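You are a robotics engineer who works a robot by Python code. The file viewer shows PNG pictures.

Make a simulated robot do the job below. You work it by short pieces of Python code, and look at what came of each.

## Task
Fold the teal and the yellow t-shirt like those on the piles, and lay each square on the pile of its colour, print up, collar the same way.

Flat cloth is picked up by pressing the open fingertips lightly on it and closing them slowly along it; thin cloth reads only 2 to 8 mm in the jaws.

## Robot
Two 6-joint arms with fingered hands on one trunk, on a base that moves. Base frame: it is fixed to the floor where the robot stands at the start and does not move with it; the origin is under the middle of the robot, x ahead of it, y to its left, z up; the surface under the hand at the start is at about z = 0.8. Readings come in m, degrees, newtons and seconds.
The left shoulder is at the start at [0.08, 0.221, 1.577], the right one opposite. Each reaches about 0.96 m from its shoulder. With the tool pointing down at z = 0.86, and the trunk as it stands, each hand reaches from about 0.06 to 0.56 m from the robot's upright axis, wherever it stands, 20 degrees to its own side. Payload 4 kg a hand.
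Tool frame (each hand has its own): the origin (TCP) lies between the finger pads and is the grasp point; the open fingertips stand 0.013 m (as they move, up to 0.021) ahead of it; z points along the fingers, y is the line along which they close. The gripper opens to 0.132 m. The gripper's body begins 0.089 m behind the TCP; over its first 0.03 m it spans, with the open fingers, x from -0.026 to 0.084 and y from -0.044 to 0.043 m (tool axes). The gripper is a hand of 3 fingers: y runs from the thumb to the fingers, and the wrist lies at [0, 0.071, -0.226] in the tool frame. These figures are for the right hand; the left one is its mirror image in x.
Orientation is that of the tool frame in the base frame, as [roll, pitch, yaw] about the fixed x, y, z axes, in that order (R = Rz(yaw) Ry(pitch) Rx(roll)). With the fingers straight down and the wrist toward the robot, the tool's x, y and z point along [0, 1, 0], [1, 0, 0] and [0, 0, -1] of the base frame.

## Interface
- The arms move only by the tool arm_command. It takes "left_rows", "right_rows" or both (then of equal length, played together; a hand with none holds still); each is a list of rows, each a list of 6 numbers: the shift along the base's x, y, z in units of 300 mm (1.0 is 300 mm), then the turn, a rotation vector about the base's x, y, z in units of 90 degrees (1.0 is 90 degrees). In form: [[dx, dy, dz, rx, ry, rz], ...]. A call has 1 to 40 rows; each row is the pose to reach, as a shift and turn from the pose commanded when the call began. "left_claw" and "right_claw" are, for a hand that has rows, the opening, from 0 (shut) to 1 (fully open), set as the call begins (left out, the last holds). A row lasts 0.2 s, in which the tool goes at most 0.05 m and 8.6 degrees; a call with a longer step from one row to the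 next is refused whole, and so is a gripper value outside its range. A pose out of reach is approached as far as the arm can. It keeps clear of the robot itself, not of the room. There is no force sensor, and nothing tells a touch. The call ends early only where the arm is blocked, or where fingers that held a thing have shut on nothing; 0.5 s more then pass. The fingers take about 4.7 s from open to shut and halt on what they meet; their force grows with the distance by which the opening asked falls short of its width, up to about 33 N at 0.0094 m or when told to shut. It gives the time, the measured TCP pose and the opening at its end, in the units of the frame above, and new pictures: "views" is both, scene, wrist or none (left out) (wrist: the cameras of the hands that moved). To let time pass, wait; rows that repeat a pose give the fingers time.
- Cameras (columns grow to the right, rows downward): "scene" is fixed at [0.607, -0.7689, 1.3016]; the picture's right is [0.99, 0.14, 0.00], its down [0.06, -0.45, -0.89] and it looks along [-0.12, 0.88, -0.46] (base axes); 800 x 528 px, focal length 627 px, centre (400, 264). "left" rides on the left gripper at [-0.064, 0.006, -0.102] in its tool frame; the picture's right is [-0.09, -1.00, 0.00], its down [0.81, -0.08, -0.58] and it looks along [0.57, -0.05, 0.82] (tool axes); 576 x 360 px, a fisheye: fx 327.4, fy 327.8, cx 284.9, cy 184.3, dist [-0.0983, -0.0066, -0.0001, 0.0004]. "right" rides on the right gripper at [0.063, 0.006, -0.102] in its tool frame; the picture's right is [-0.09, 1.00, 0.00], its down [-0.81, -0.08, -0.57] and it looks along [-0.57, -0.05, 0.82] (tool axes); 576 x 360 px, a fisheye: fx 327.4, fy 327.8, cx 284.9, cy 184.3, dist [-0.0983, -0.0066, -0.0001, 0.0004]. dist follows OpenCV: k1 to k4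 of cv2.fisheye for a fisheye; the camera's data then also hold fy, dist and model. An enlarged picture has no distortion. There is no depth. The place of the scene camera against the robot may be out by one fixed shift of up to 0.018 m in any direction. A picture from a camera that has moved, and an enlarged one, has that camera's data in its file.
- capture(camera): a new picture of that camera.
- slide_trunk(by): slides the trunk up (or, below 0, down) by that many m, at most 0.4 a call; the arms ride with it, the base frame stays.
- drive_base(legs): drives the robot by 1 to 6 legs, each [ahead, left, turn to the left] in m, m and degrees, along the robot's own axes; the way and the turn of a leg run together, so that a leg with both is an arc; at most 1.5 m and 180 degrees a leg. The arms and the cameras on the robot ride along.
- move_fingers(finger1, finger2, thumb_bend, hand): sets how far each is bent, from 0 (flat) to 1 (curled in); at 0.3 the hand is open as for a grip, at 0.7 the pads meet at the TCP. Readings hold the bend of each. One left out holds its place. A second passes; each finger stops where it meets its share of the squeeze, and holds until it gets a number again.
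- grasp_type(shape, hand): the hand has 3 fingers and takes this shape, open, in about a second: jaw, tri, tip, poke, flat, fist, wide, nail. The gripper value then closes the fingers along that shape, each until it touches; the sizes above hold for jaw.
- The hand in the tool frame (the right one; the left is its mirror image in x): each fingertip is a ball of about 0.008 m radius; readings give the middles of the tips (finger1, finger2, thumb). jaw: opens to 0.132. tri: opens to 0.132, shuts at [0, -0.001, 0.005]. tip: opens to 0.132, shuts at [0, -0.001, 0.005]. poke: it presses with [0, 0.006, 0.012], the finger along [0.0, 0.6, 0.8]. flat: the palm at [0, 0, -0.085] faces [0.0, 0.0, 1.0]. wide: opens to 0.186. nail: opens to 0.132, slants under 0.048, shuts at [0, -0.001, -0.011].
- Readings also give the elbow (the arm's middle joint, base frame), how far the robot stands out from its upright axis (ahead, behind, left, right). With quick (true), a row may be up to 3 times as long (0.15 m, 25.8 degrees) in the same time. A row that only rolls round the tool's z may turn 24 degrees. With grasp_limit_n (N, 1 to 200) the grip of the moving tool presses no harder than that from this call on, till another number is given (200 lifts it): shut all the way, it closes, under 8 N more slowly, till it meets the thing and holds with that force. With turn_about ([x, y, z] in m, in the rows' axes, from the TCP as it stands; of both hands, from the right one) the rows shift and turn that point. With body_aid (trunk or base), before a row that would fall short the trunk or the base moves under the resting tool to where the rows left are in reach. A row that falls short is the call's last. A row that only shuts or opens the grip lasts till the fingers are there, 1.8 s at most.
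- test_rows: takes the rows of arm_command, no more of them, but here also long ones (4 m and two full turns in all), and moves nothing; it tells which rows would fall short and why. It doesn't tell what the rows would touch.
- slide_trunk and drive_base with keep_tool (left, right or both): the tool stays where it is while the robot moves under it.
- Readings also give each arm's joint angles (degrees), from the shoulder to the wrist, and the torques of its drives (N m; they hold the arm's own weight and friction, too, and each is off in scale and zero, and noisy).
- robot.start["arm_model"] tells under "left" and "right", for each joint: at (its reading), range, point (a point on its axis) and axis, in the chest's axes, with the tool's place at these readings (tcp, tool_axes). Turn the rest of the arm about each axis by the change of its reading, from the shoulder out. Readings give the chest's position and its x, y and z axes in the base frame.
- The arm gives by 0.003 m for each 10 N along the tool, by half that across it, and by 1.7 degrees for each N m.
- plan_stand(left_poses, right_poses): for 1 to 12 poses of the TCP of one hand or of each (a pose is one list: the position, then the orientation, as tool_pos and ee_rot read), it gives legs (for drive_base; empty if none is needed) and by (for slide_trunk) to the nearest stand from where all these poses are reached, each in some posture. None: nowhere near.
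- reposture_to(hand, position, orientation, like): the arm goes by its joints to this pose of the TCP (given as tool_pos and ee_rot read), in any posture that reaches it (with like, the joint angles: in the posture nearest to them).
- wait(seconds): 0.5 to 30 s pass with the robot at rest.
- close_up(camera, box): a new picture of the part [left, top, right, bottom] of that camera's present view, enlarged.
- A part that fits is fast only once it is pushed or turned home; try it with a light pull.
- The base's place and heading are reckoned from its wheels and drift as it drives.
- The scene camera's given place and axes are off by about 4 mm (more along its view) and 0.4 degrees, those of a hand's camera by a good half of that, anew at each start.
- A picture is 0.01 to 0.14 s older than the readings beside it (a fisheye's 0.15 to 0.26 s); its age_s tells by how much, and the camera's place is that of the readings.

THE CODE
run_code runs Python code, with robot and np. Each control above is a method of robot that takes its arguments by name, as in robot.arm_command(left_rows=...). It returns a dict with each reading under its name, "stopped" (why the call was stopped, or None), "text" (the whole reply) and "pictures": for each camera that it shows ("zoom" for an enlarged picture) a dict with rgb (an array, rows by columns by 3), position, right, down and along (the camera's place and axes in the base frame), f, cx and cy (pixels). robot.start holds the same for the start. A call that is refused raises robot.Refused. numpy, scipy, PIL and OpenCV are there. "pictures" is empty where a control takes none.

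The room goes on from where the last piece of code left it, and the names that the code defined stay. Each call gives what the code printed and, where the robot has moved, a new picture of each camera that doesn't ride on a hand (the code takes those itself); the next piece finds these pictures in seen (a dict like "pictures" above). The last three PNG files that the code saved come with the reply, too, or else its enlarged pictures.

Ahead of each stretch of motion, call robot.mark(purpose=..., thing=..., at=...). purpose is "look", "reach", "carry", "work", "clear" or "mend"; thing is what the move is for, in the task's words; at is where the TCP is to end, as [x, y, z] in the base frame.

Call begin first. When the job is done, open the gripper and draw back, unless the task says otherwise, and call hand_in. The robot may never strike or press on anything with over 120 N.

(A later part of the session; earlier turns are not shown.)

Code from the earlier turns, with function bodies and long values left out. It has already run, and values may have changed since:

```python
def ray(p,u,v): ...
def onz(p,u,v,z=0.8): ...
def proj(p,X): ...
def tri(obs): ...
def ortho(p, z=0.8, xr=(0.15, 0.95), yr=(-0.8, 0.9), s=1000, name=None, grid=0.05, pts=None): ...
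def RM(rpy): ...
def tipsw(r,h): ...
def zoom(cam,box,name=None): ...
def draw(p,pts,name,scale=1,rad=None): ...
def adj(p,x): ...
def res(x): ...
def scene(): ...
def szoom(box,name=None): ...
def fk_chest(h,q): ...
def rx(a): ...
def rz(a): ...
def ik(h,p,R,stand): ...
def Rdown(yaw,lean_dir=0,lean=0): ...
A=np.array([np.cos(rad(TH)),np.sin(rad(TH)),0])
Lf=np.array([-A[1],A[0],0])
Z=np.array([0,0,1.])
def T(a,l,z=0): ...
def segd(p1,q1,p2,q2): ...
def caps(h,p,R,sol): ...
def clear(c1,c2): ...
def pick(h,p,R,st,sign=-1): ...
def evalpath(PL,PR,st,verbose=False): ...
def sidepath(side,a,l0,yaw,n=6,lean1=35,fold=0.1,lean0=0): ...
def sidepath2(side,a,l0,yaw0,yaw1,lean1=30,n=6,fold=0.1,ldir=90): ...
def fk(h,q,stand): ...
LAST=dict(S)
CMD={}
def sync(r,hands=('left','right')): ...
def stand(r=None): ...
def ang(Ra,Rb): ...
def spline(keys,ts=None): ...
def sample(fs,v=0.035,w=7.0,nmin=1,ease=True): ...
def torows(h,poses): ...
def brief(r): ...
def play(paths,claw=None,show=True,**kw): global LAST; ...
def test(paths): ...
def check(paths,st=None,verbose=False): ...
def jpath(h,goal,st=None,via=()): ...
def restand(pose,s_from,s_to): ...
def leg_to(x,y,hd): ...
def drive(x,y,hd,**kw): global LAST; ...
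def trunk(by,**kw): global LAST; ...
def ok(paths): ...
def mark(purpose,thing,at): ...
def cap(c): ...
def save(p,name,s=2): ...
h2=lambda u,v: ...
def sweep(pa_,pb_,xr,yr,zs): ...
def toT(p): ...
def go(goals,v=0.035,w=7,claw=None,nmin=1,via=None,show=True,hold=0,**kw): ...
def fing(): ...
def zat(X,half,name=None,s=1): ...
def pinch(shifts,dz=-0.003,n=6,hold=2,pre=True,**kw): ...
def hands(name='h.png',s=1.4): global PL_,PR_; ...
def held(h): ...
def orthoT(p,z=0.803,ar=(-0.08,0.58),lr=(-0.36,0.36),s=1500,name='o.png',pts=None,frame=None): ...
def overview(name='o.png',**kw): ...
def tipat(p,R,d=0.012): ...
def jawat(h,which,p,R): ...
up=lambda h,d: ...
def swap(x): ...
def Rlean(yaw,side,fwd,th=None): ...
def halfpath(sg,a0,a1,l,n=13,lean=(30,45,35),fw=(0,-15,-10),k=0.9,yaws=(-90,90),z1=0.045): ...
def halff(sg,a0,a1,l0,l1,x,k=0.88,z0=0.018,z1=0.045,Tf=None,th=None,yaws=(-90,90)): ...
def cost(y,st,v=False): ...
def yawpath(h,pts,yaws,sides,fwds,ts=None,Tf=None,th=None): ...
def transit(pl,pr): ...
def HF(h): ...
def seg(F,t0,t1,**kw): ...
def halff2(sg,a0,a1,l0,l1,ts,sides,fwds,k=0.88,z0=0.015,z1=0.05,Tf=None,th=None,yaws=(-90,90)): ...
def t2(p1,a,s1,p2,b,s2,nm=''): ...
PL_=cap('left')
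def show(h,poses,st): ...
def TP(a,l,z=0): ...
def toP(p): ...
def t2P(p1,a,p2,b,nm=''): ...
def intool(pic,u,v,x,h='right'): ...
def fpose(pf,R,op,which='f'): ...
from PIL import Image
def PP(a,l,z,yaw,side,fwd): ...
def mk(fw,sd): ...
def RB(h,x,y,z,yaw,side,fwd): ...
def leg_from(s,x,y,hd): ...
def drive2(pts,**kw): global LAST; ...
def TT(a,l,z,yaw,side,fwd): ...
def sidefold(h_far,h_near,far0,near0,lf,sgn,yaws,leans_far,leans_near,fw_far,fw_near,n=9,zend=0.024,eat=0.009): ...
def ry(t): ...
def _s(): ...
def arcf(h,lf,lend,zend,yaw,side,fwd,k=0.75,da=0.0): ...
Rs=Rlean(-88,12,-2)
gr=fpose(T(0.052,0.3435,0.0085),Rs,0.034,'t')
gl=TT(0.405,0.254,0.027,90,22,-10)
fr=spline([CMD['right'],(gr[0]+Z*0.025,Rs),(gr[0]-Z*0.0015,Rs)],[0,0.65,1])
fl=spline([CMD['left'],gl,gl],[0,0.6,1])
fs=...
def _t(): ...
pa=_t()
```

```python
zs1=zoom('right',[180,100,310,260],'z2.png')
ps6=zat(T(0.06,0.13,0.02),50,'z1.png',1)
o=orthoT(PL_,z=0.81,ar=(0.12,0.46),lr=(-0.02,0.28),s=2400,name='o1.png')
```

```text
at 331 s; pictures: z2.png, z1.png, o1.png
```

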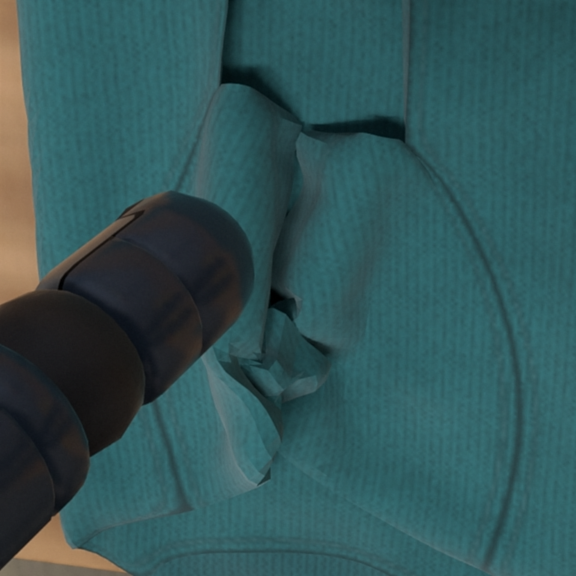

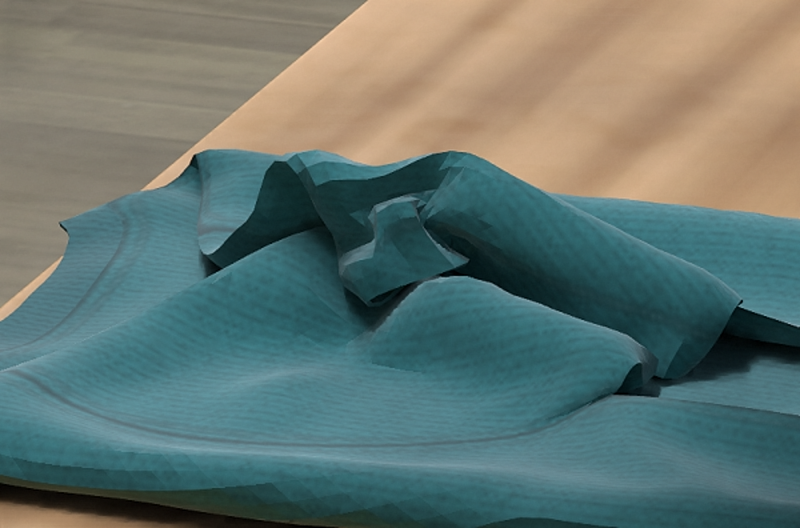

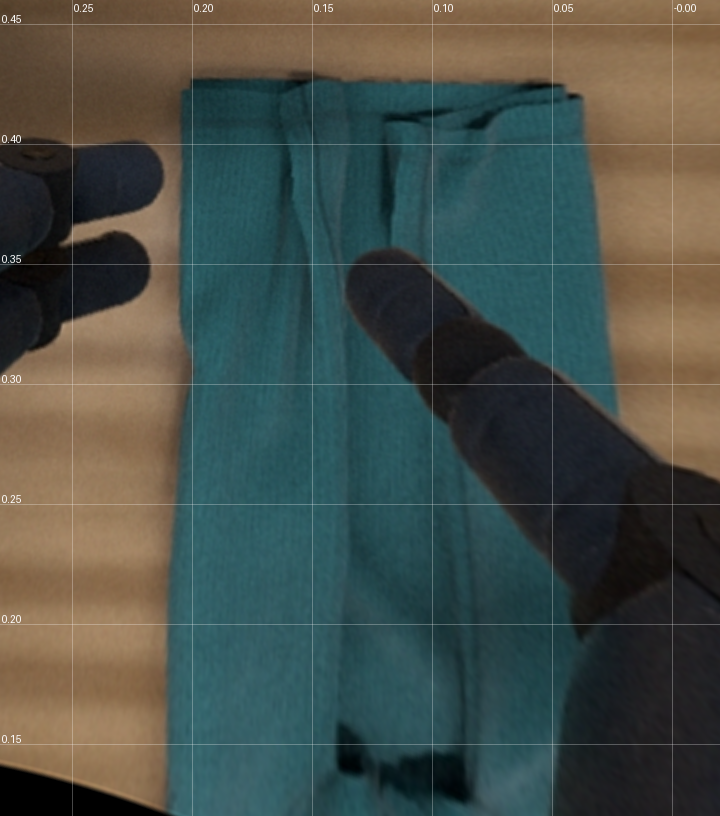

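```python
t2(ps6,(468,262),1,zs1,(330,355),1,'cuff tip a')
t2(ps6,(370,305),1,zs1,(283,402),1,'cuff tip b')
t2(ps6,(400,198),1,zs1,(268,370),1,'cuff top')
t2(ps6,(277,160),1,zs1,(268,470),1,'near ridge')
t2(ps6,(742,300),1,zs1,(222,84),1,'armpit')
t2(ps6,(195,153),1,zs1,(70,545),1,'L shoulder')
t2(ps6,(450,152),1,zs1,(250,280),1,'ridge')
```

```text
cuff tip a [0.0768 0.1027 0.04  ] [0.011 0.011]
cuff tip b [0.0424 0.1259 0.0144] [0.009 0.009]
cuff top [0.0613 0.1205 0.0445] [0.0015 0.0015]
near ridge [0.0294 0.1192 0.0514] [0.0008 0.0008]
armpit [0.1437 0.1414 0.0179] [0.0029 0.0029]
L shoulder [-0.0368  0.2115  0.0133] [0.0026 0.0026]
ridge [0.0854 0.1196 0.0566] [0.0082 0.0082]
at 331 s; pictures: none, as the robot has not moved
```

```python
def _t():
    pts=[CMD['right'][0],T(0.085,0.125,0.115),T(0.058,0.142,0.058),T(0.057,0.130,0.038),T(0.057,0.110,0.034),T(0.06,0.106,0.06),T(0.10,0.09,0.13)]
    fr=yawpath('right',pts,[-84,-84,-84,-84,-84,-84,-80],[-10,-6,-4,-4,-4,-4,-8],[-12,-5,-2,-2,-2,-2,-8],ts=[0,0.3,0.45,0.55,0.68,0.8,1])
    a=sample({'right':lambda s:fr(0.45*s)},0.035,7)['right']; b=[fr(s) for s in (0.5,0.55,0.6,0.64,0.68,0.68,0.74,0.8,0.87,0.94,1)]
    return {'right':a+b}
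pa=_t(); pb=dict(pa); pb['left']=[CMD['left']]*len(pa['right']); print(len(pa['right']),check(pb)); assert ok(pa)
mark('work','teal t-shirt: stroke the sleeve flat',T(0.057,0.11,0.034))
play(pa,claw={'right':0.006})
hands(); ps6=zat(T(0.06,0.13,0.02),50,'z1.png',1)
o=orthoT(PR_,z=0.812,ar=(-0.1,0.2),lr=(-0.05,0.3),s=2000,name='o1.png')
```

```text
19 (np.float64(19.5), np.float64(0.126), np.float64(5.4))
t 335.7 stopped None base [0.0565, 0.4145, -7.9] chest z 1.4993
  left [0.6664, 0.4265, 0.9317] [-168.4, 16.1, 163.4] w 0.0407 err mm [0.6, 0.2, 1.7] 0.1 q [-0.2, 15.6, 0.0, 77.9, 53.2, -88.9, 74.9]
  right [0.3681, 0.3596, 0.9308] [-173.4, -9.3, 1.3] w 0.0068 err mm [0.2, 1.0, 0.8] 0.2 q [-27.3, -21.6, 0.0, 119.2, 42.4, -76.1, 101.6]
at 336 s; pictures: scene, h.png, z1.png, o1.png
```

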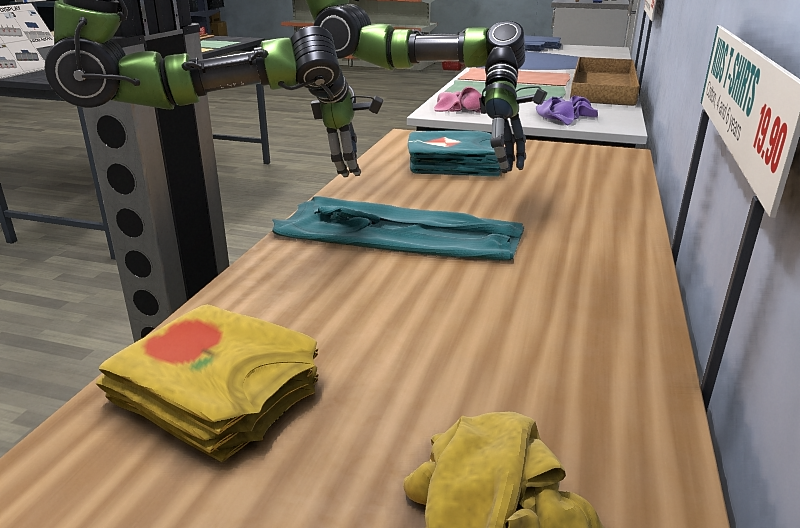

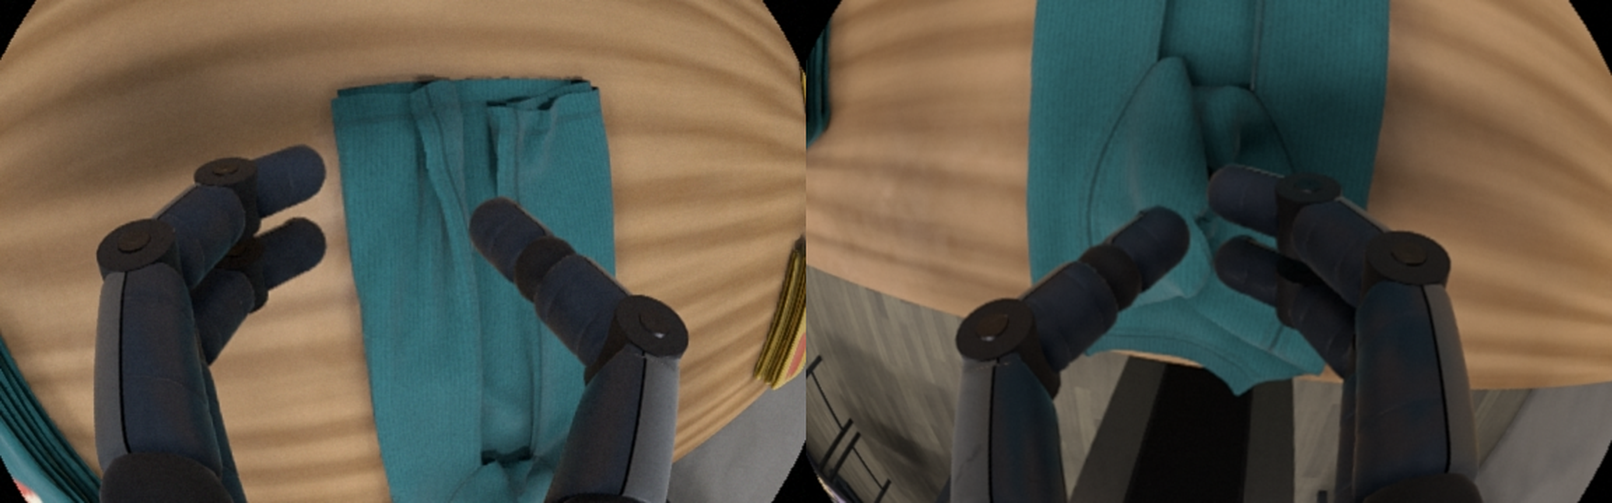

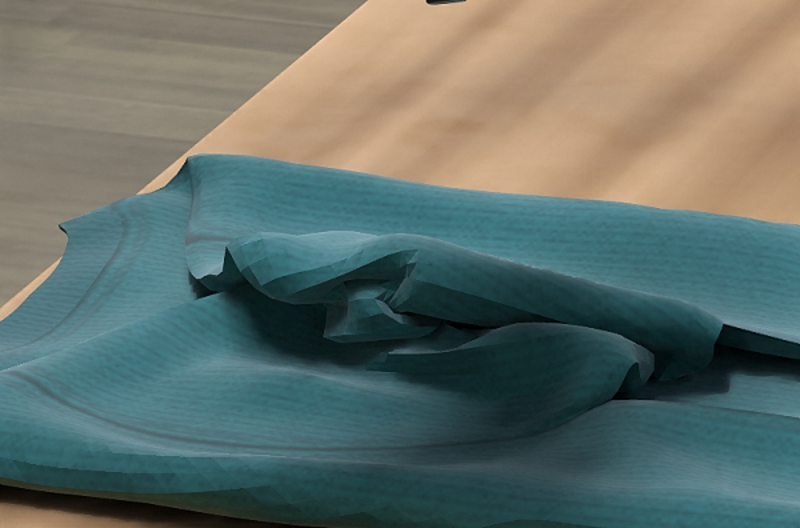

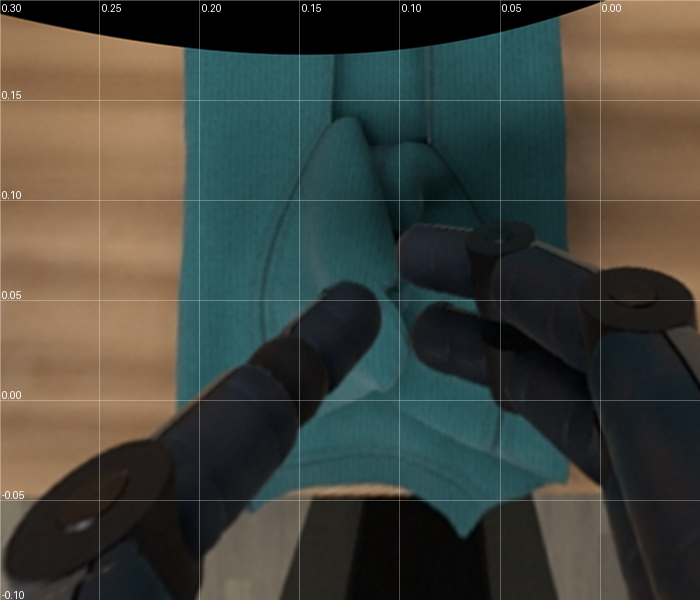

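```python
def _t():
    st0=stand()
    for back in (0,0.08):
      for cz in (1.5,1.54,1.58):
        st=(st0[0]-back*A[0],st0[1]-back*A[1],st0[2],cz)
        far=[evalpath([TT(0.40,0.185,0.016,y,14,f)],[TT(0.40,0.058,0.016,-y,-14,f)],st)[:2] for y,f in ((65,-5),(55,-5))]
        mid=[evalpath([TT(a,0.18,0.11,y,38,f)],[TT(a,0.052,0.11,-y,-38,f)],st)[0] for a,y,f in ((0.28,35,-25),(0.18,0,-30),(0.07,-30,-30))]
        near=[evalpath([TT(-0.03,0.18,0.028,-50,s,f)],[TT(-0.03,0.052,0.028,50,-s,f)],st)[:2] for s,f in ((20,-15),(20,-28),(30,-25))]
        print(back,cz,np.array(far).tolist(),np.array(mid).tolist(),np.array(near).tolist())
_t()
```

```text
0 1.5 [[-99, -1], [-99, -1]] [9.6, 12.7, 25.9] [[20.3, 0.058], [28.2, 0.053], [24.2, 0.058]]
0 1.54 [[-99, -1], [-99, -1]] [13.7, 18.2, 31.9] [[26.4, 0.058], [30.7, 0.053], [27.0, 0.058]]
0 1.58 [[-99, -1], [-99, -1]] [18.2, 23.7, 34.0] [[32.6, 0.058], [31.2, 0.053], [30.4, 0.058]]
0.08 1.5 [[-99, -1], [-99, -1]] [12.3, 12.0, 21.5] [[16.8, 0.058], [28.3, 0.053], [32.7, 0.058]]
0.08 1.54 [[-99, -1], [-99, -1]] [17.0, 17.6, 27.6] [[23.2, 0.058], [34.4, 0.053], [35.1, 0.058]]
0.08 1.58 [[-99, -1], [-99, -1]] [22.7, 23.4, 33.8] [[29.7, 0.058], [39.6, 0.053], [38.1, 0.058]]
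at 336 s; pictures: none, as the robot has not moved
```

```python
def _t():
    st0=stand()
    for cz in (1.5,1.47,1.44,1.41,1.38):
        st=(st0[0],st0[1],st0[2],cz)
        far=[evalpath([TT(0.40,0.185,0.016,y,s,f)],[TT(0.40,0.058,0.016,-y,-s,f)],st)[:2] for y,s,f in ((75,12,-6),(65,14,-5),(65,14,-10),(50,16,-6))]
        mid=[evalpath([TT(a,0.18,0.11,y,38,f)],[TT(a,0.052,0.11,-y,-38,f)],st)[0] for a,y,f in ((0.28,35,-32),(0.18,0,-38),(0.07,-30,-36))]
        near=[evalpath([TT(-0.03,0.18,0.028,-50,s,f)],[TT(-0.03,0.052,0.028,50,-s,f)],st)[0] for s,f in ((20,-15),(20,-28))]
        print(cz,np.array(far).tolist(),np.array(mid).tolist(),np.array(near).tolist())
_t()
```

```text
1.5 [[14.8, 0.057], [-99.0, -1.0], [16.7, 0.057], [-99.0, -1.0]] [15.2, 22.4, 25.8] [20.3, 28.2]
1.47 [[30.8, 0.057], [21.7, 0.057], [29.4, 0.057], [11.7, 0.05]] [12.3, 18.4, 20.3] [15.7, 23.9]
1.44 [[28.3, 0.057], [23.0, 0.057], [24.9, 0.057], [17.6, 0.05]] [9.6, 14.3, 15.1] [11.1, 19.4]
1.41 [[24.5, 0.057], [18.8, 0.057], [21.0, 0.057], [12.6, 0.05]] [7.0, 10.2, 10.0] [6.3, 14.7]
1.38 [[21.0, 0.057], [15.1, 0.057], [17.4, 0.057], [8.5, 0.05]] [4.5, 5.9, 5.1] [1.3, 9.9]
at 336 s; pictures: none, as the robot has not moved
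```

```python
mark('reach','teal t-shirt: hem',T(0.40,0.06,0.016))
trunk(-0.03)
RL=Rlean(62,12,-5); RR=Rlean(-62,-12,-5)
gl=fpose(T(0.420,0.220,0.0085),RL,0.04); gr=fpose(T(0.417,0.0205,0.0085),RR,0.04)
fl=spline([CMD['left'],(gl[0]+Z*0.05,Rlean(66,14,-8)),(gl[0]+Z*0.02,RL)],[0,0.6,1])
fr=spline([CMD['right'],TT(0.27,0.05,0.105,-72,-12,-12),(gr[0]+Z*0.045-A*0.01,Rlean(-64,-13,-7)),(gr[0]+Z*0.02,RR)],[0,0.5,0.88,1])
pa=sample({'left':fl,'right':fr},0.035,6); print(len(pa['left']),check(pa)); assert ok(pa)
play(pa,claw={'left':0.04,'right':0.04}); hands()
```

```text
t 336.6 stopped None base [0.0565, 0.4145, -7.9] chest z 1.4699
  left [0.6662, 0.427, 0.902] [-168.4, 16.1, 163.4] w 0.0407 err mm [0.0, 0.0, 0.0] 0.0 q [-0.1, 15.5, 0.0, 78.1, 53.2, -88.9, 74.9]
  right [0.3681, 0.3591, 0.9021] [-173.5, -9.3, 1.2] w 0.0068 err mm [0.0, 0.0, 0.0] 0.0 q [-27.3, -21.7, 0.0, 119.4, 42.3, -76.2, 101.7]
11 (np.float64(20.8), np.float64(0.083), np.float64(16.1))
t 340.3 stopped None base [0.0564, 0.4145, -7.9] chest z 1.4701
  left [0.6864, 0.4195, 0.8365] [-171.5, 10.1, 144.8] w 0.0407 err mm [0.1, -0.5, -0.9] 0.4 q [-2.0, 32.6, 0.0, 42.0, 46.6, -91.9, 54.2]
  right [0.6607, 0.269, 0.8364] [-171.9, -10.0, 18.7] w 0.0403 err mm [-0.6, -0.1, -1.0] 0.4 q [-5.6, 31.4, 0.0, 44.4, 47.4, -89.4, 57.9]
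at 340 s; pictures: scene, h.png
```

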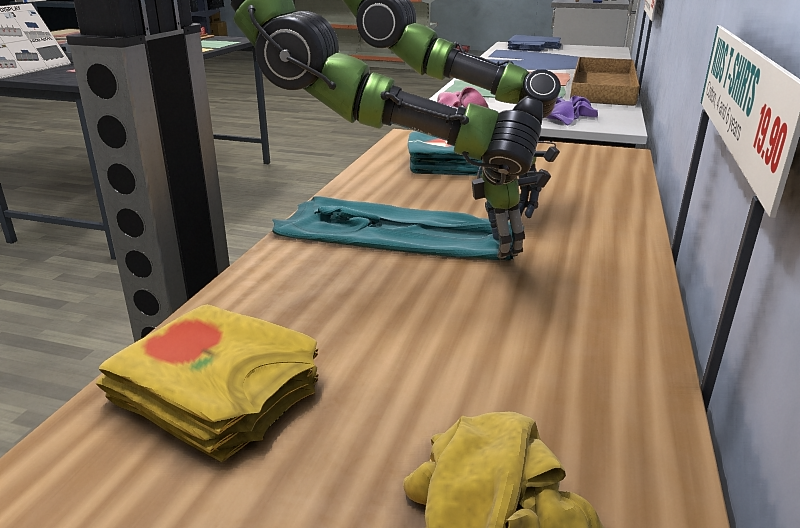

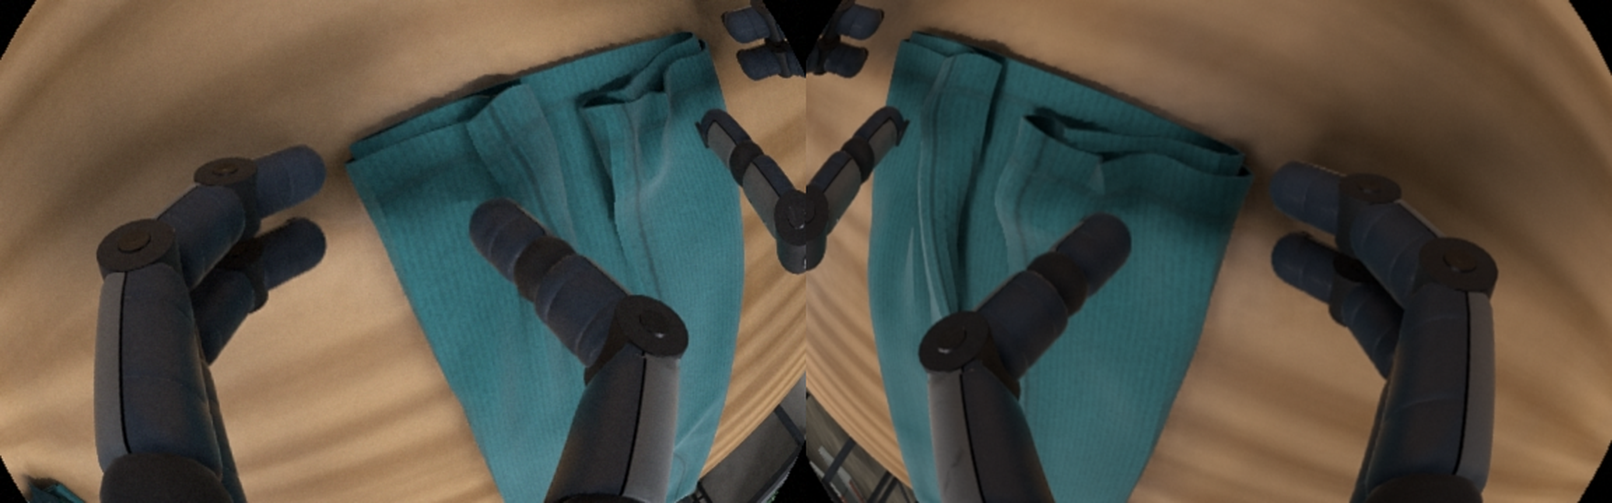

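```python
def hz(v): v=np.array(v,float); v[2]=0; return v/np.linalg.norm(v)
go({'left':gl,'right':gr},v=0.012,show=False)
print([np.round(toT(x),4) for h in ('left','right') for x in tipsw(LAST,h)])
pinch({'left':-hz(RL[:,1])*0.02,'right':-hz(RR[:,1])*0.02},dz=-0.002,n=7,hold=2)
print(held('left'),held('right'),LAST['left_bend'],LAST['right_bend']); hands(); ps6=zat(T(0.39,0.11,0.02),55,'z1.png',1)
```

```text
[array([0.4321, 0.2153, 0.0129]), array([0.4101, 0.2249, 0.0094]), array([0.3946, 0.171 , 0.0195]), array([0.4291, 0.0248, 0.0124]), array([0.4071, 0.0151, 0.0092]), array([0.3911, 0.0686, 0.0193])]
t 343.8 stopped None base [0.0564, 0.4145, -7.9] chest z 1.4702
  left [0.676, 0.4042, 0.8177] [-171.8, 10.1, 144.8] w 0.0 err mm [1.7, 0.2, 2.3] 0.4 q [-3.8, 33.1, 0.0, 37.7, 47.0, -87.9, 52.6]
  right [0.6558, 0.2864, 0.8175] [-172.1, -10.1, 18.8] w 0.0 err mm [1.5, -1.4, 2.1] 0.5 q [-7.5, 32.3, 0.0, 39.2, 47.9, -85.1, 55.9]
0.0179 0.0162 [0.7, 0.7, 0.7] [0.7, 0.7, 0.7]
at 345 s; pictures: scene, h.png, z1.png
```

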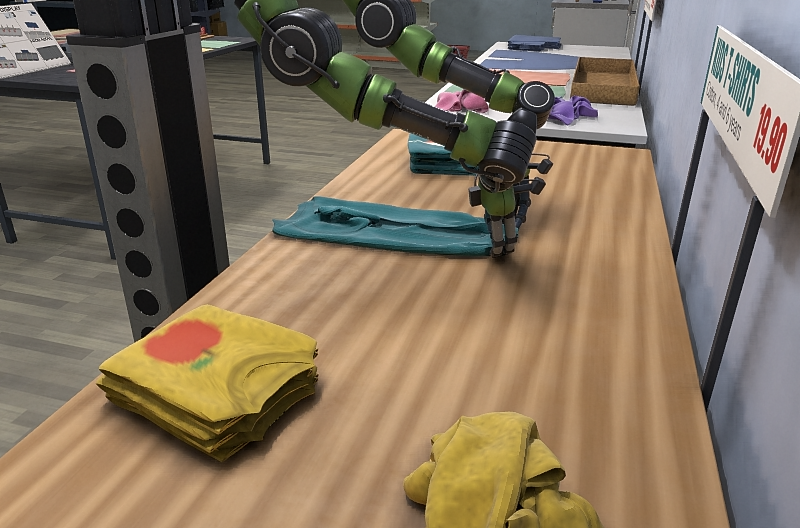

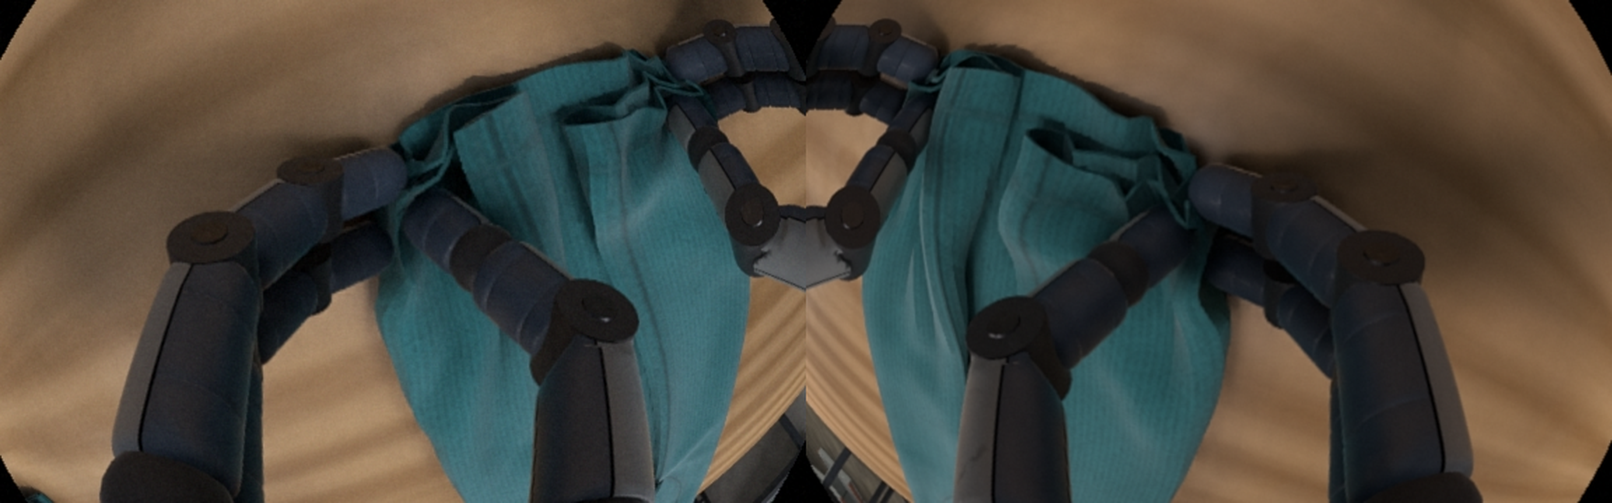

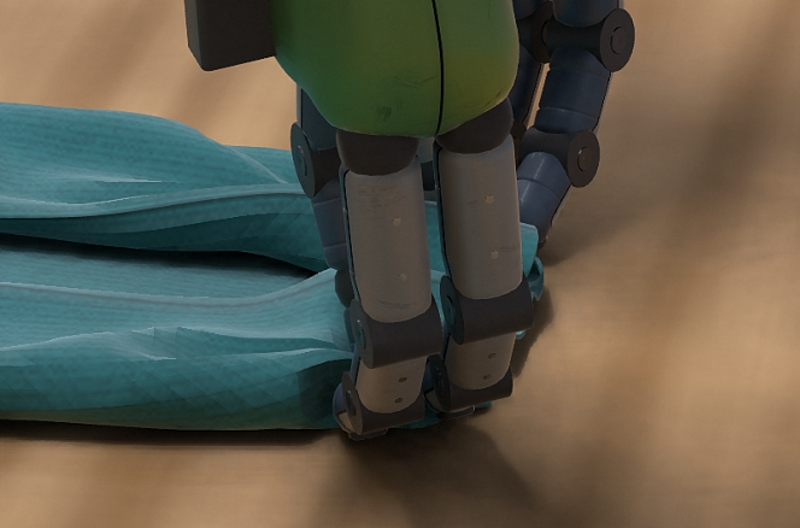

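```python
def _t():
    fs={}
    for h,s,l1 in (('left',1,0.176),('right',-1,0.054)):
        p0=toT(CMD[h][0]); l0=p0[1]
        pts=[CMD[h][0]]+[T(a,l0+(l1-l0)*w,z) for a,w,z in ((0.375,0.1,0.06),(0.29,0.35,0.11),(0.18,0.6,0.125),(0.07,0.85,0.105),(-0.005,1,0.062),(-0.025,1,0.034))]
        fs[h]=yawpath(h,pts,s*np.array([62,56,34,2,-28,-45,-48]),s*np.array([12,20,33,38,33,25,22]),[-5,-14,-30,-38,-34,-27,-24],ts=[0,0.1,0.3,0.52,0.74,0.92,1])
    return sample(fs,0.035,7)
pa=_t(); print(len(pa['left']),check(pa)); assert ok(pa)
mark('work','teal t-shirt: fold it in half',pa['right'][-1][0])
play(pa); print(held('left'),held('right'))
hands(); ps6=zat(T(0.08,0.11,0.02),100,'z1.png',1)
```

```text
21 (np.float64(11.9), np.float64(0.048), np.float64(13.5))
t 350.2 stopped None base [0.0565, 0.4145, -7.9] chest z 1.4701
  left [0.2561, 0.4609, 0.8335] [147.7, -2.8, 34.7] w 0.0 err mm [-0.5, -0.8, -0.5] 0.3 q [-60.3, -39.1, 0.0, 119.7, -1.0, -88.6, 13.1]
  right [0.2384, 0.3406, 0.8333] [147.4, 2.9, 128.9] w 0.0 err mm [-0.6, -0.4, -0.7] 0.2 q [-66.7, -35.2, 0.0, 118.0, -0.1, -90.6, 20.2]
0.0126 0.0128
at 350 s; pictures: scene, h.png, z1.png
```

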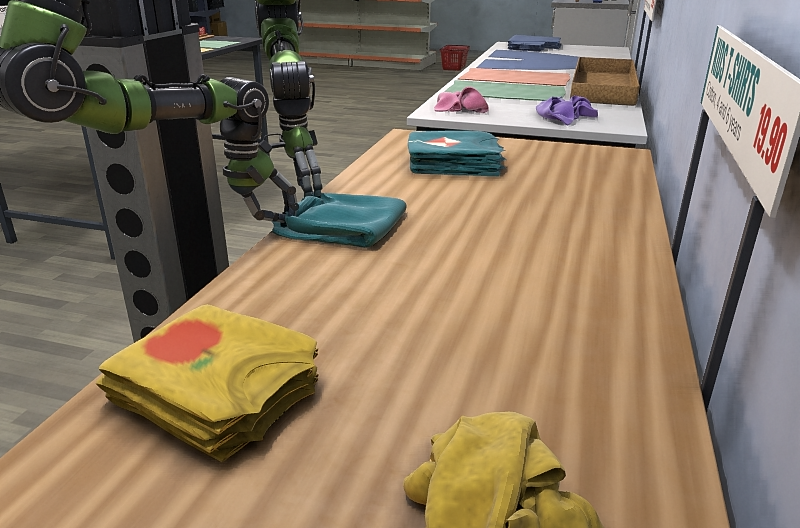

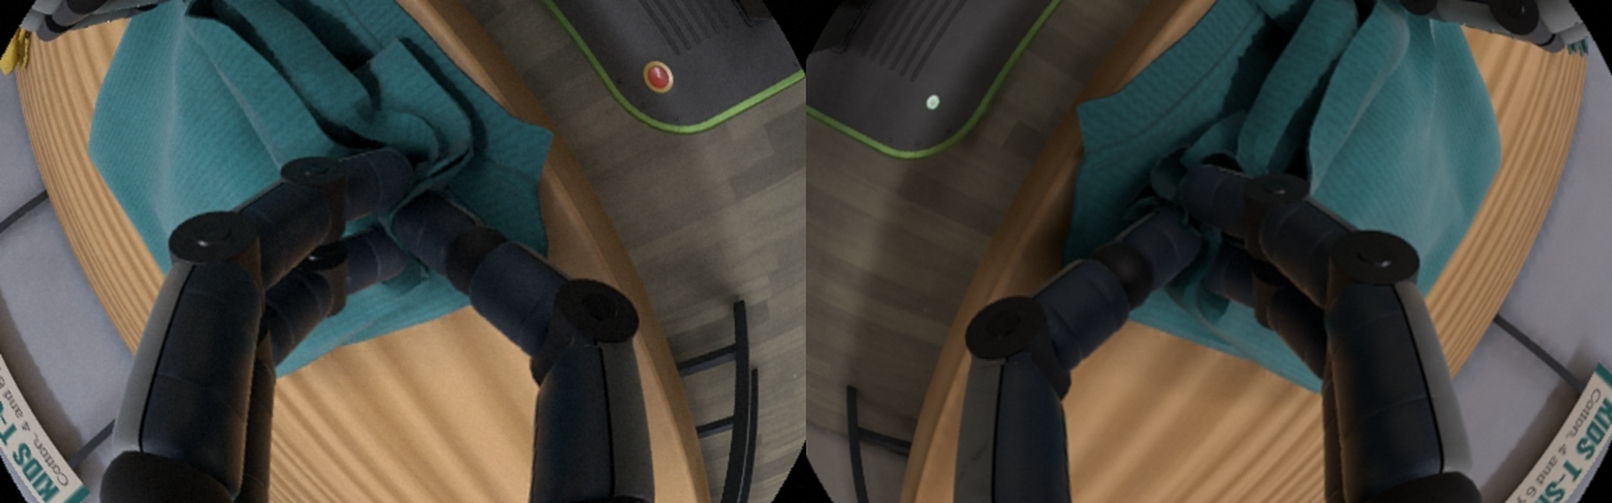

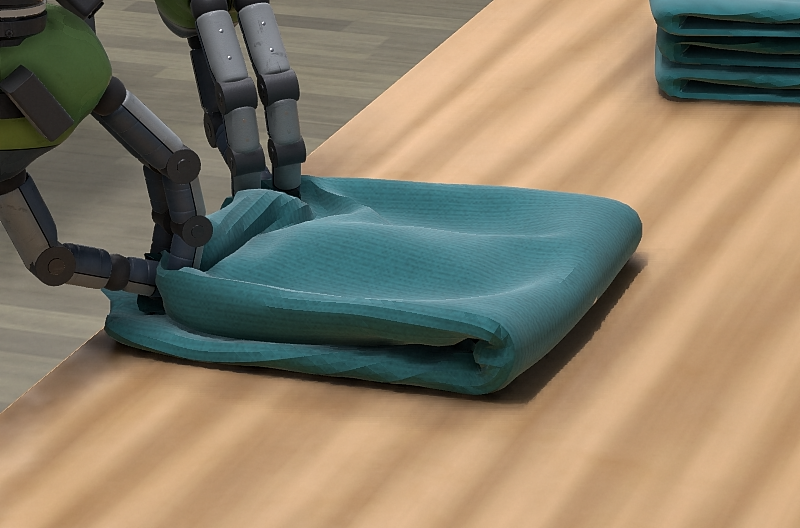

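```python
for nm,uv,z in (('fold R',(514,350),0.82),('fold L',(642,222),0.82),('shoulder R',(105,325),0.808),('hem R',(160,275),0.83)):
    print(nm,np.round(toT(onz(ps6,*uv,z)),3))
for nm,pic,uv,z in (('L neck',PL_,(552,133),0.802),('L shoulder',PL_,(548,245),0.808),('hem peak',PL_,(402,38),0.82),('R neck',PR_,(1080-806,104),0.80),('R shoulder',PR_,(1065-806,258),0.808)):
    print(nm,np.round(toT(onz(pic,uv[0]/1.4,uv[1]/1.4,z)),3))
a=orthoT(PL_,z=0.815,ar=(-0.1,0.22),lr=(-0.02,0.26),s=2400,name='o1.png');b=orthoT(PR_,z=0.815,ar=(-0.1,0.22),lr=(-0.02,0.26),s=2400,name='o2.png')
```

```text
fold R [0.166 0.03  0.02 ]
fold L [0.18  0.203 0.02 ]
shoulder R [-0.044  0.025  0.008]
hem R [-0.021  0.043  0.03 ]
L neck [-0.064  0.176  0.002]
L shoulder [-0.047  0.203  0.008]
hem peak [-0.053  0.134  0.02 ]
R neck [-0.062  0.064  0.   ]
R shoulder [-0.043  0.024  0.008]
at 350 s; pictures: o1.png, o2.png
```

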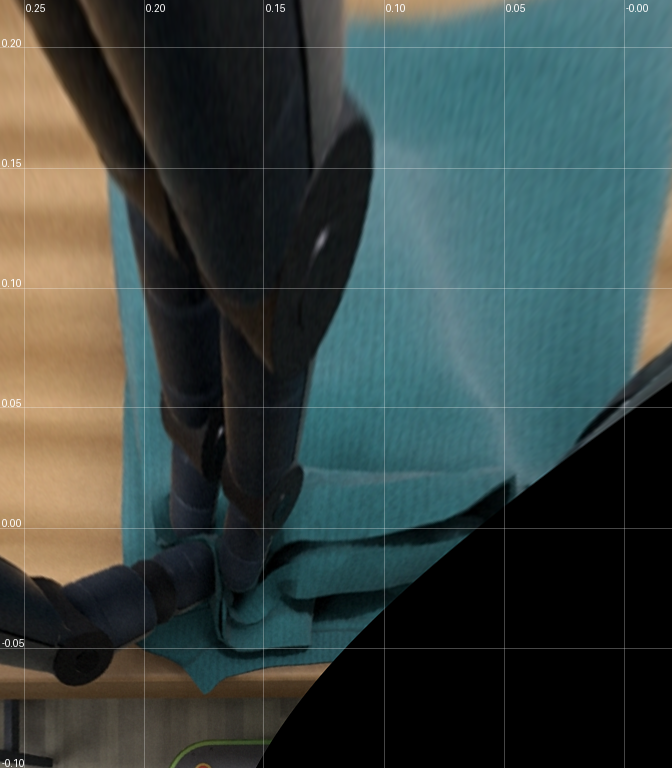

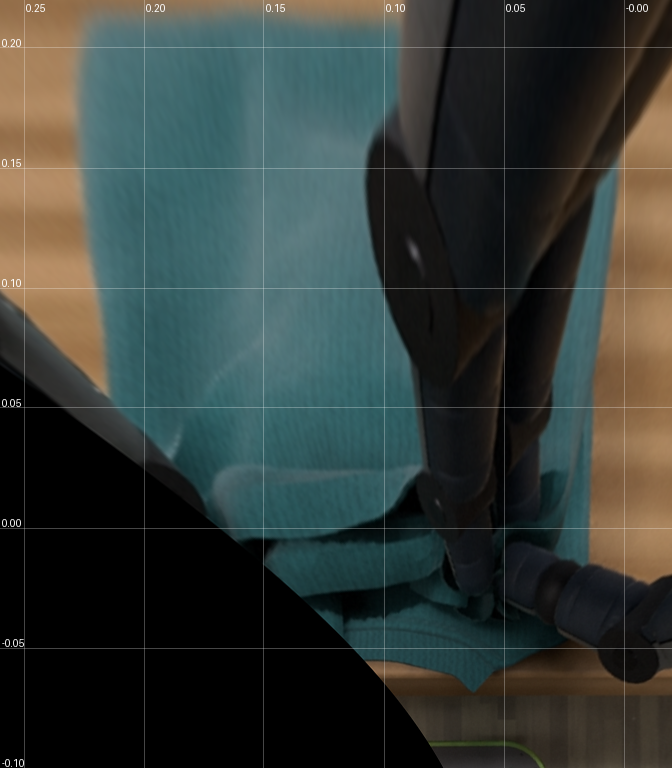

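```python
def _t():
    fs={}
    for h,s in (('left',1),('right',-1)):
        p,R=CMD[h]
        fs[h]=yawpath(h,[p,p-A*0.006+Z*0.003,p-A*0.010+Z*0.022+s*Lf*0.006,p-A*0.002+Z*0.04+s*Lf*0.016],s*np.array([-48,-48,-50,-52]),s*np.array([22,21,18,15]),[-24,-23,-20,-17],ts=[0,0.35,0.7,1])
    return sample(fs,0.01,4,nmin=8)
pa=_t(); print(len(pa['left']),check(pa)); assert ok(pa)
mark('reach','teal t-shirt: the packet by its open corners',pa['right'][-1][0])
play(pa,claw={'left':0.046,'right':0.046})
hands(); ps6=zat(T(0.06,0.11,0.02),85,'z1.png',1)
```

```text
9 (np.float64(4.7), np.float64(0.05), np.float64(2.8))
t 352.5 stopped None base [0.0565, 0.4145, -7.9] chest z 1.4701
  left [0.2566, 0.4771, 0.8733] [157.5, -3.9, 30.8] w 0.0467 err mm [-0.3, -0.8, -0.7] 0.4 q [-55.8, -36.6, 0.0, 126.6, -2.5, -107.8, 4.7]
  right [0.2342, 0.3253, 0.8731] [157.6, 3.8, 132.9] w 0.0448 err mm [-0.5, -0.2, -0.9] 0.3 q [-61.6, -32.5, 0.0, 124.6, -0.3, -110.0, 11.3]
at 352 s; pictures: scene, h.png, z1.png
```

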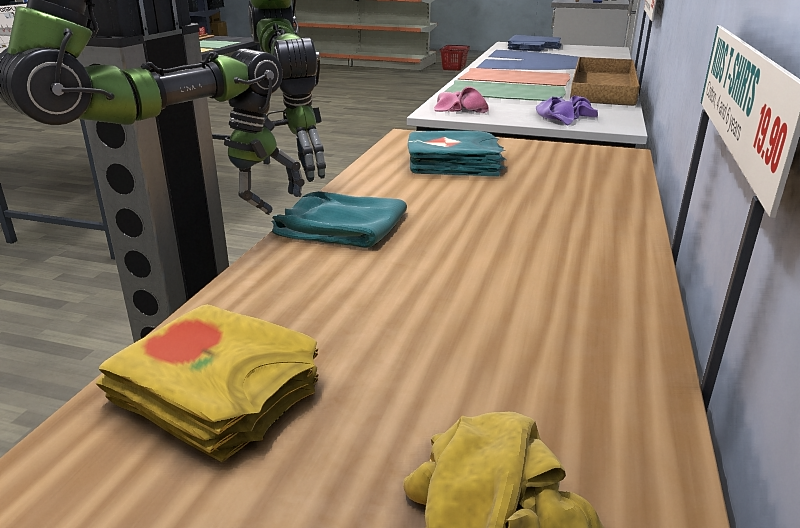

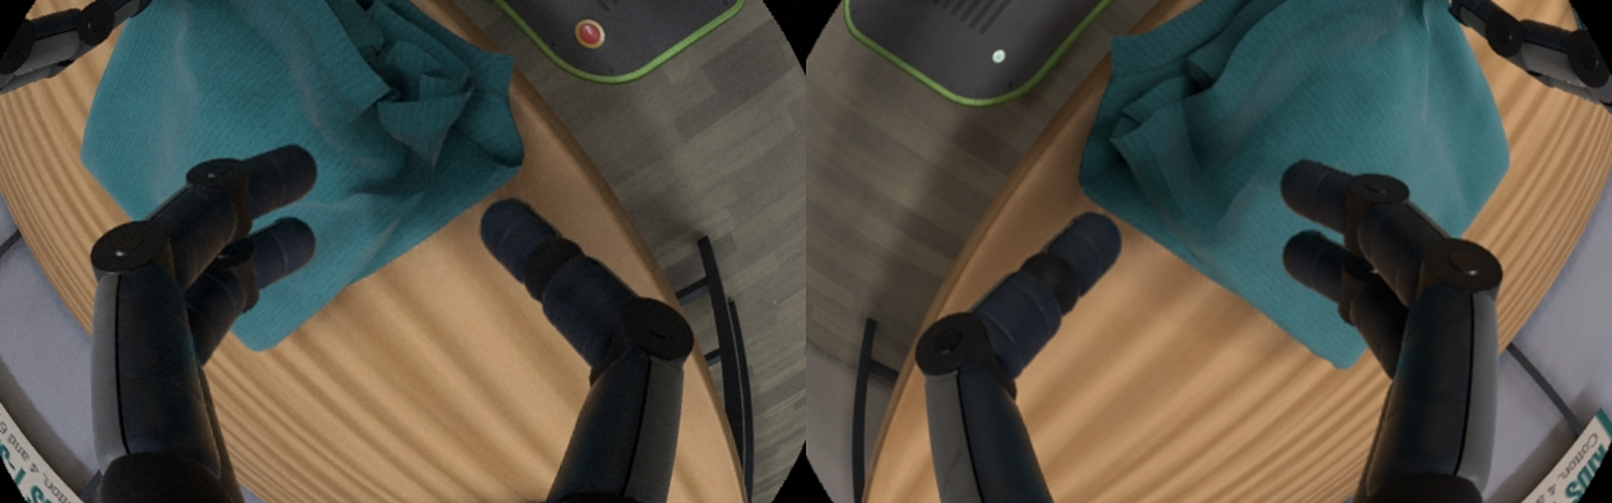

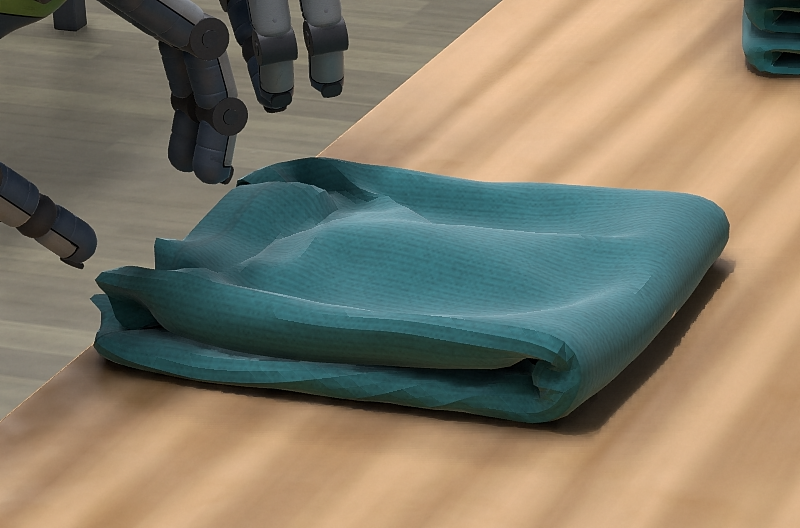

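```python
zl14=zoom('left',[210,0,410,200],'z2.png'); zr14=zoom('right',[160,0,360,200],'z3.png')
t2(ps6,(95,345),1,PR_,(1080-806,185),1.4,'R shoulder')
t2(ps6,(97,278),1,PR_,(1112-806,138),1.4,'R hem corner')
for nm,pic,uv,z in (('L shoulder',PL_,(522,160),0.808),('L hem corner',PL_,(435,165),0.83),('L hem2',PL_,(475,90),0.82)):
    print(nm,np.round(toT(onz(pic,uv[0]/1.4,uv[1]/1.4,z)),3))
a=orthoT(PL_,z=0.82,ar=(-0.08,0.1),lr=(0.08,0.26),s=3000,name='o1.png');b=orthoT(PR_,z=0.82,ar=(-0.08,0.1),lr=(-0.03,0.15),s=3000,name='o2.png')
def side_by_side(n1,n2,out):
    A_=Image.open(n1);B_=Image.open(n2);C_=Image.new('RGB',(A_.width+B_.width,max(A_.height,B_.height)));C_.paste(A_,(0,0));C_.paste(B_,(A_.width,0));C_.save(out)
side_by_side('z2.png','z3.png','zz.png'); side_by_side('o1.png','o2.png','oo.png')
```

```text
R shoulder [-0.0377  0.0132  0.0116] [0.0001 0.0001]
R hem corner [-0.0475  0.0373  0.0306] [0.0003 0.0003]
L shoulder [-0.041  0.209  0.008]
L hem corner [-0.024  0.188  0.03 ]
L hem2 [-0.05   0.177  0.02 ]
at 352 s; pictures: o2.png, zz.png, oo.png
```

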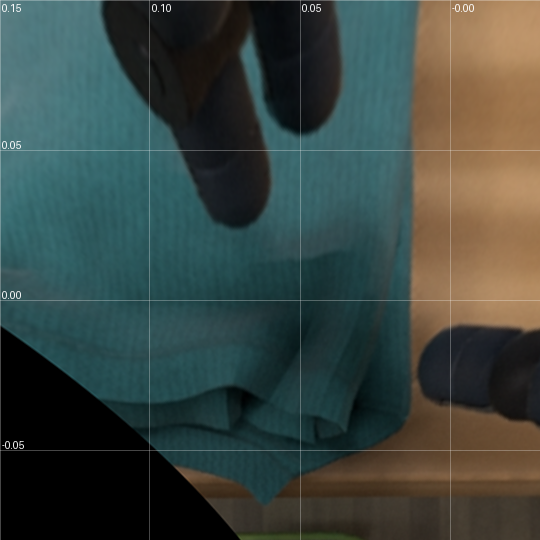

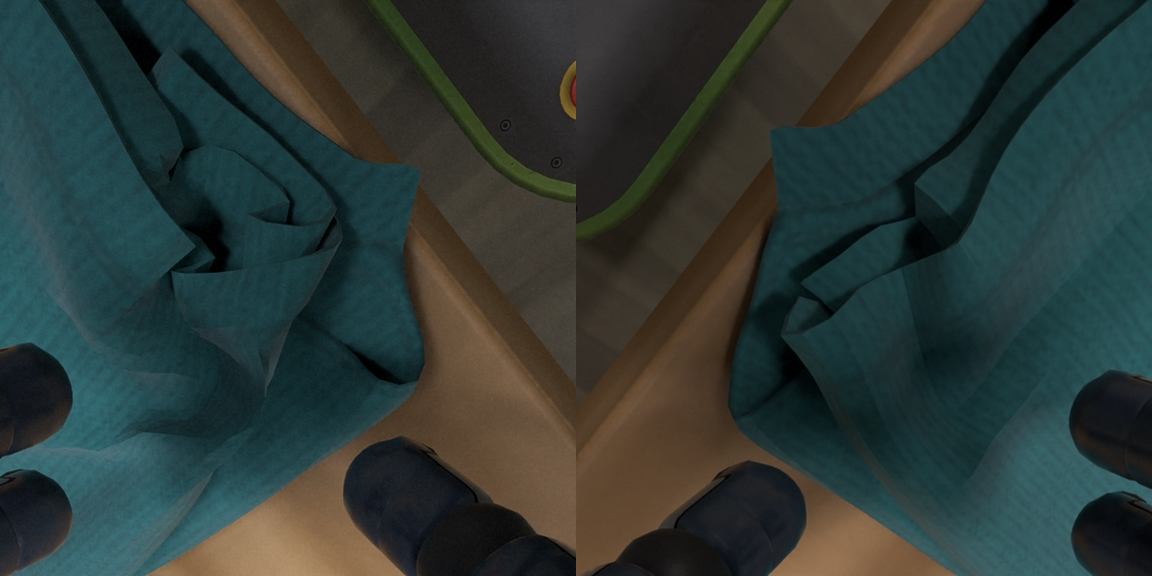

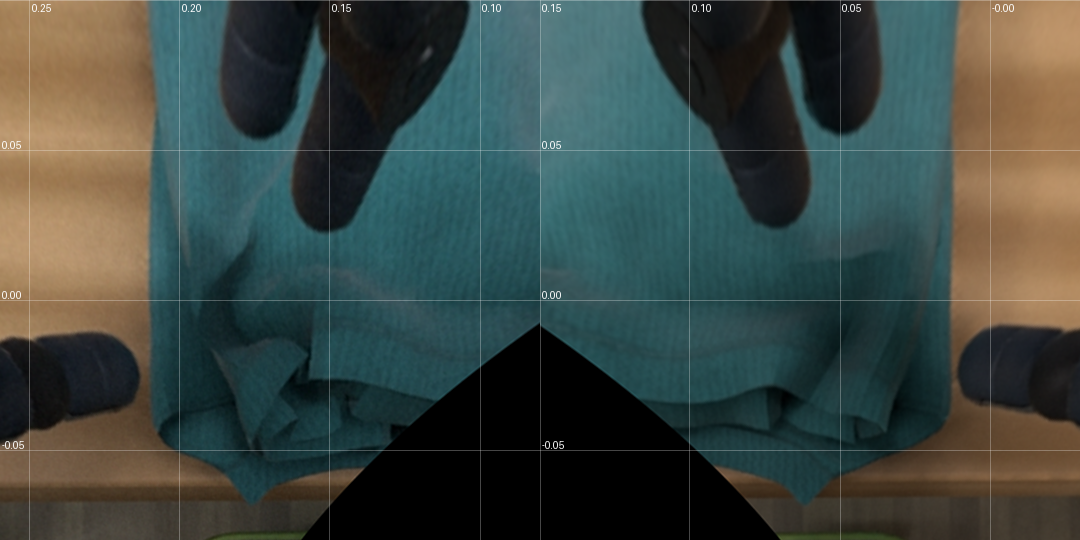

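```python
RL=Rlean(-55,11.5,-8); RR=Rlean(55,-11.5,-8)
gl=fpose(T(-0.035,0.2225,0.0075),RL,0.056,'t'); gr=fpose(T(-0.033,-0.0005,0.0075),RR,0.056,'t')
for g in (gl,gr): print(np.round(toT(g[0]),3),[np.round(toT(g[0]+g[1]@[x,0.036,0.005]),3).tolist() for x in (-0.012,0.012)])
st=(*stand()[:3],1.54); print(evalpath([gl],[gr],st))
trunk(0.07,keep_tool='both')
go({'left':(gl[0]+Z*0.018,RL),'right':(gr[0]+Z*0.018,RR)},v=0.015,w=4,claw={'left':0.056,'right':0.056})
hands()
```

```text
[-0.015  0.194  0.02 ] [[-0.004, 0.157, 0.024], [0.016, 0.171, 0.024]]
[-0.013  0.028  0.02 ] [[0.018, 0.051, 0.024], [-0.002, 0.065, 0.024]]
(np.float64(14.0), np.float64(0.033), 0)
t 354.1 stopped None base [0.0565, 0.4145, -7.9] chest z 1.5389
  left [0.2566, 0.4766, 0.8728] [157.5, -4.0, 30.8] w 0.0467 err mm [0.0, 0.0, 0.0] 0.0 q [-56.0, -34.3, 0.0, 113.7, -2.4, -97.3, 5.4]
  right [0.2345, 0.3254, 0.8721] [157.7, 3.8, 132.9] w 0.0448 err mm [0.0, 0.0, 0.0] 0.0 q [-61.6, -30.6, 0.0, 111.8, -0.4, -99.2, 11.3]
t 355.4 stopped None base [0.0565, 0.4145, -7.9] chest z 1.5388
  left [0.2694, 0.4776, 0.8387] [166.3, 0.3, 26.4] w 0.0559 err mm [0.3, -0.4, 0.4] 0.5 q [-46.8, -26.6, 0.0, 104.0, -3.8, -103.4, -9.0]
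  right [0.2471, 0.3134, 0.8392] [165.9, 0.3, 136.8] w 0.0547 err mm [-0.1, -0.3, 0.9] 0.4 q [-51.3, -24.6, 0.0, 102.9, -1.8, -104.0, -3.4]
at 355 s; pictures: scene, h.png
```

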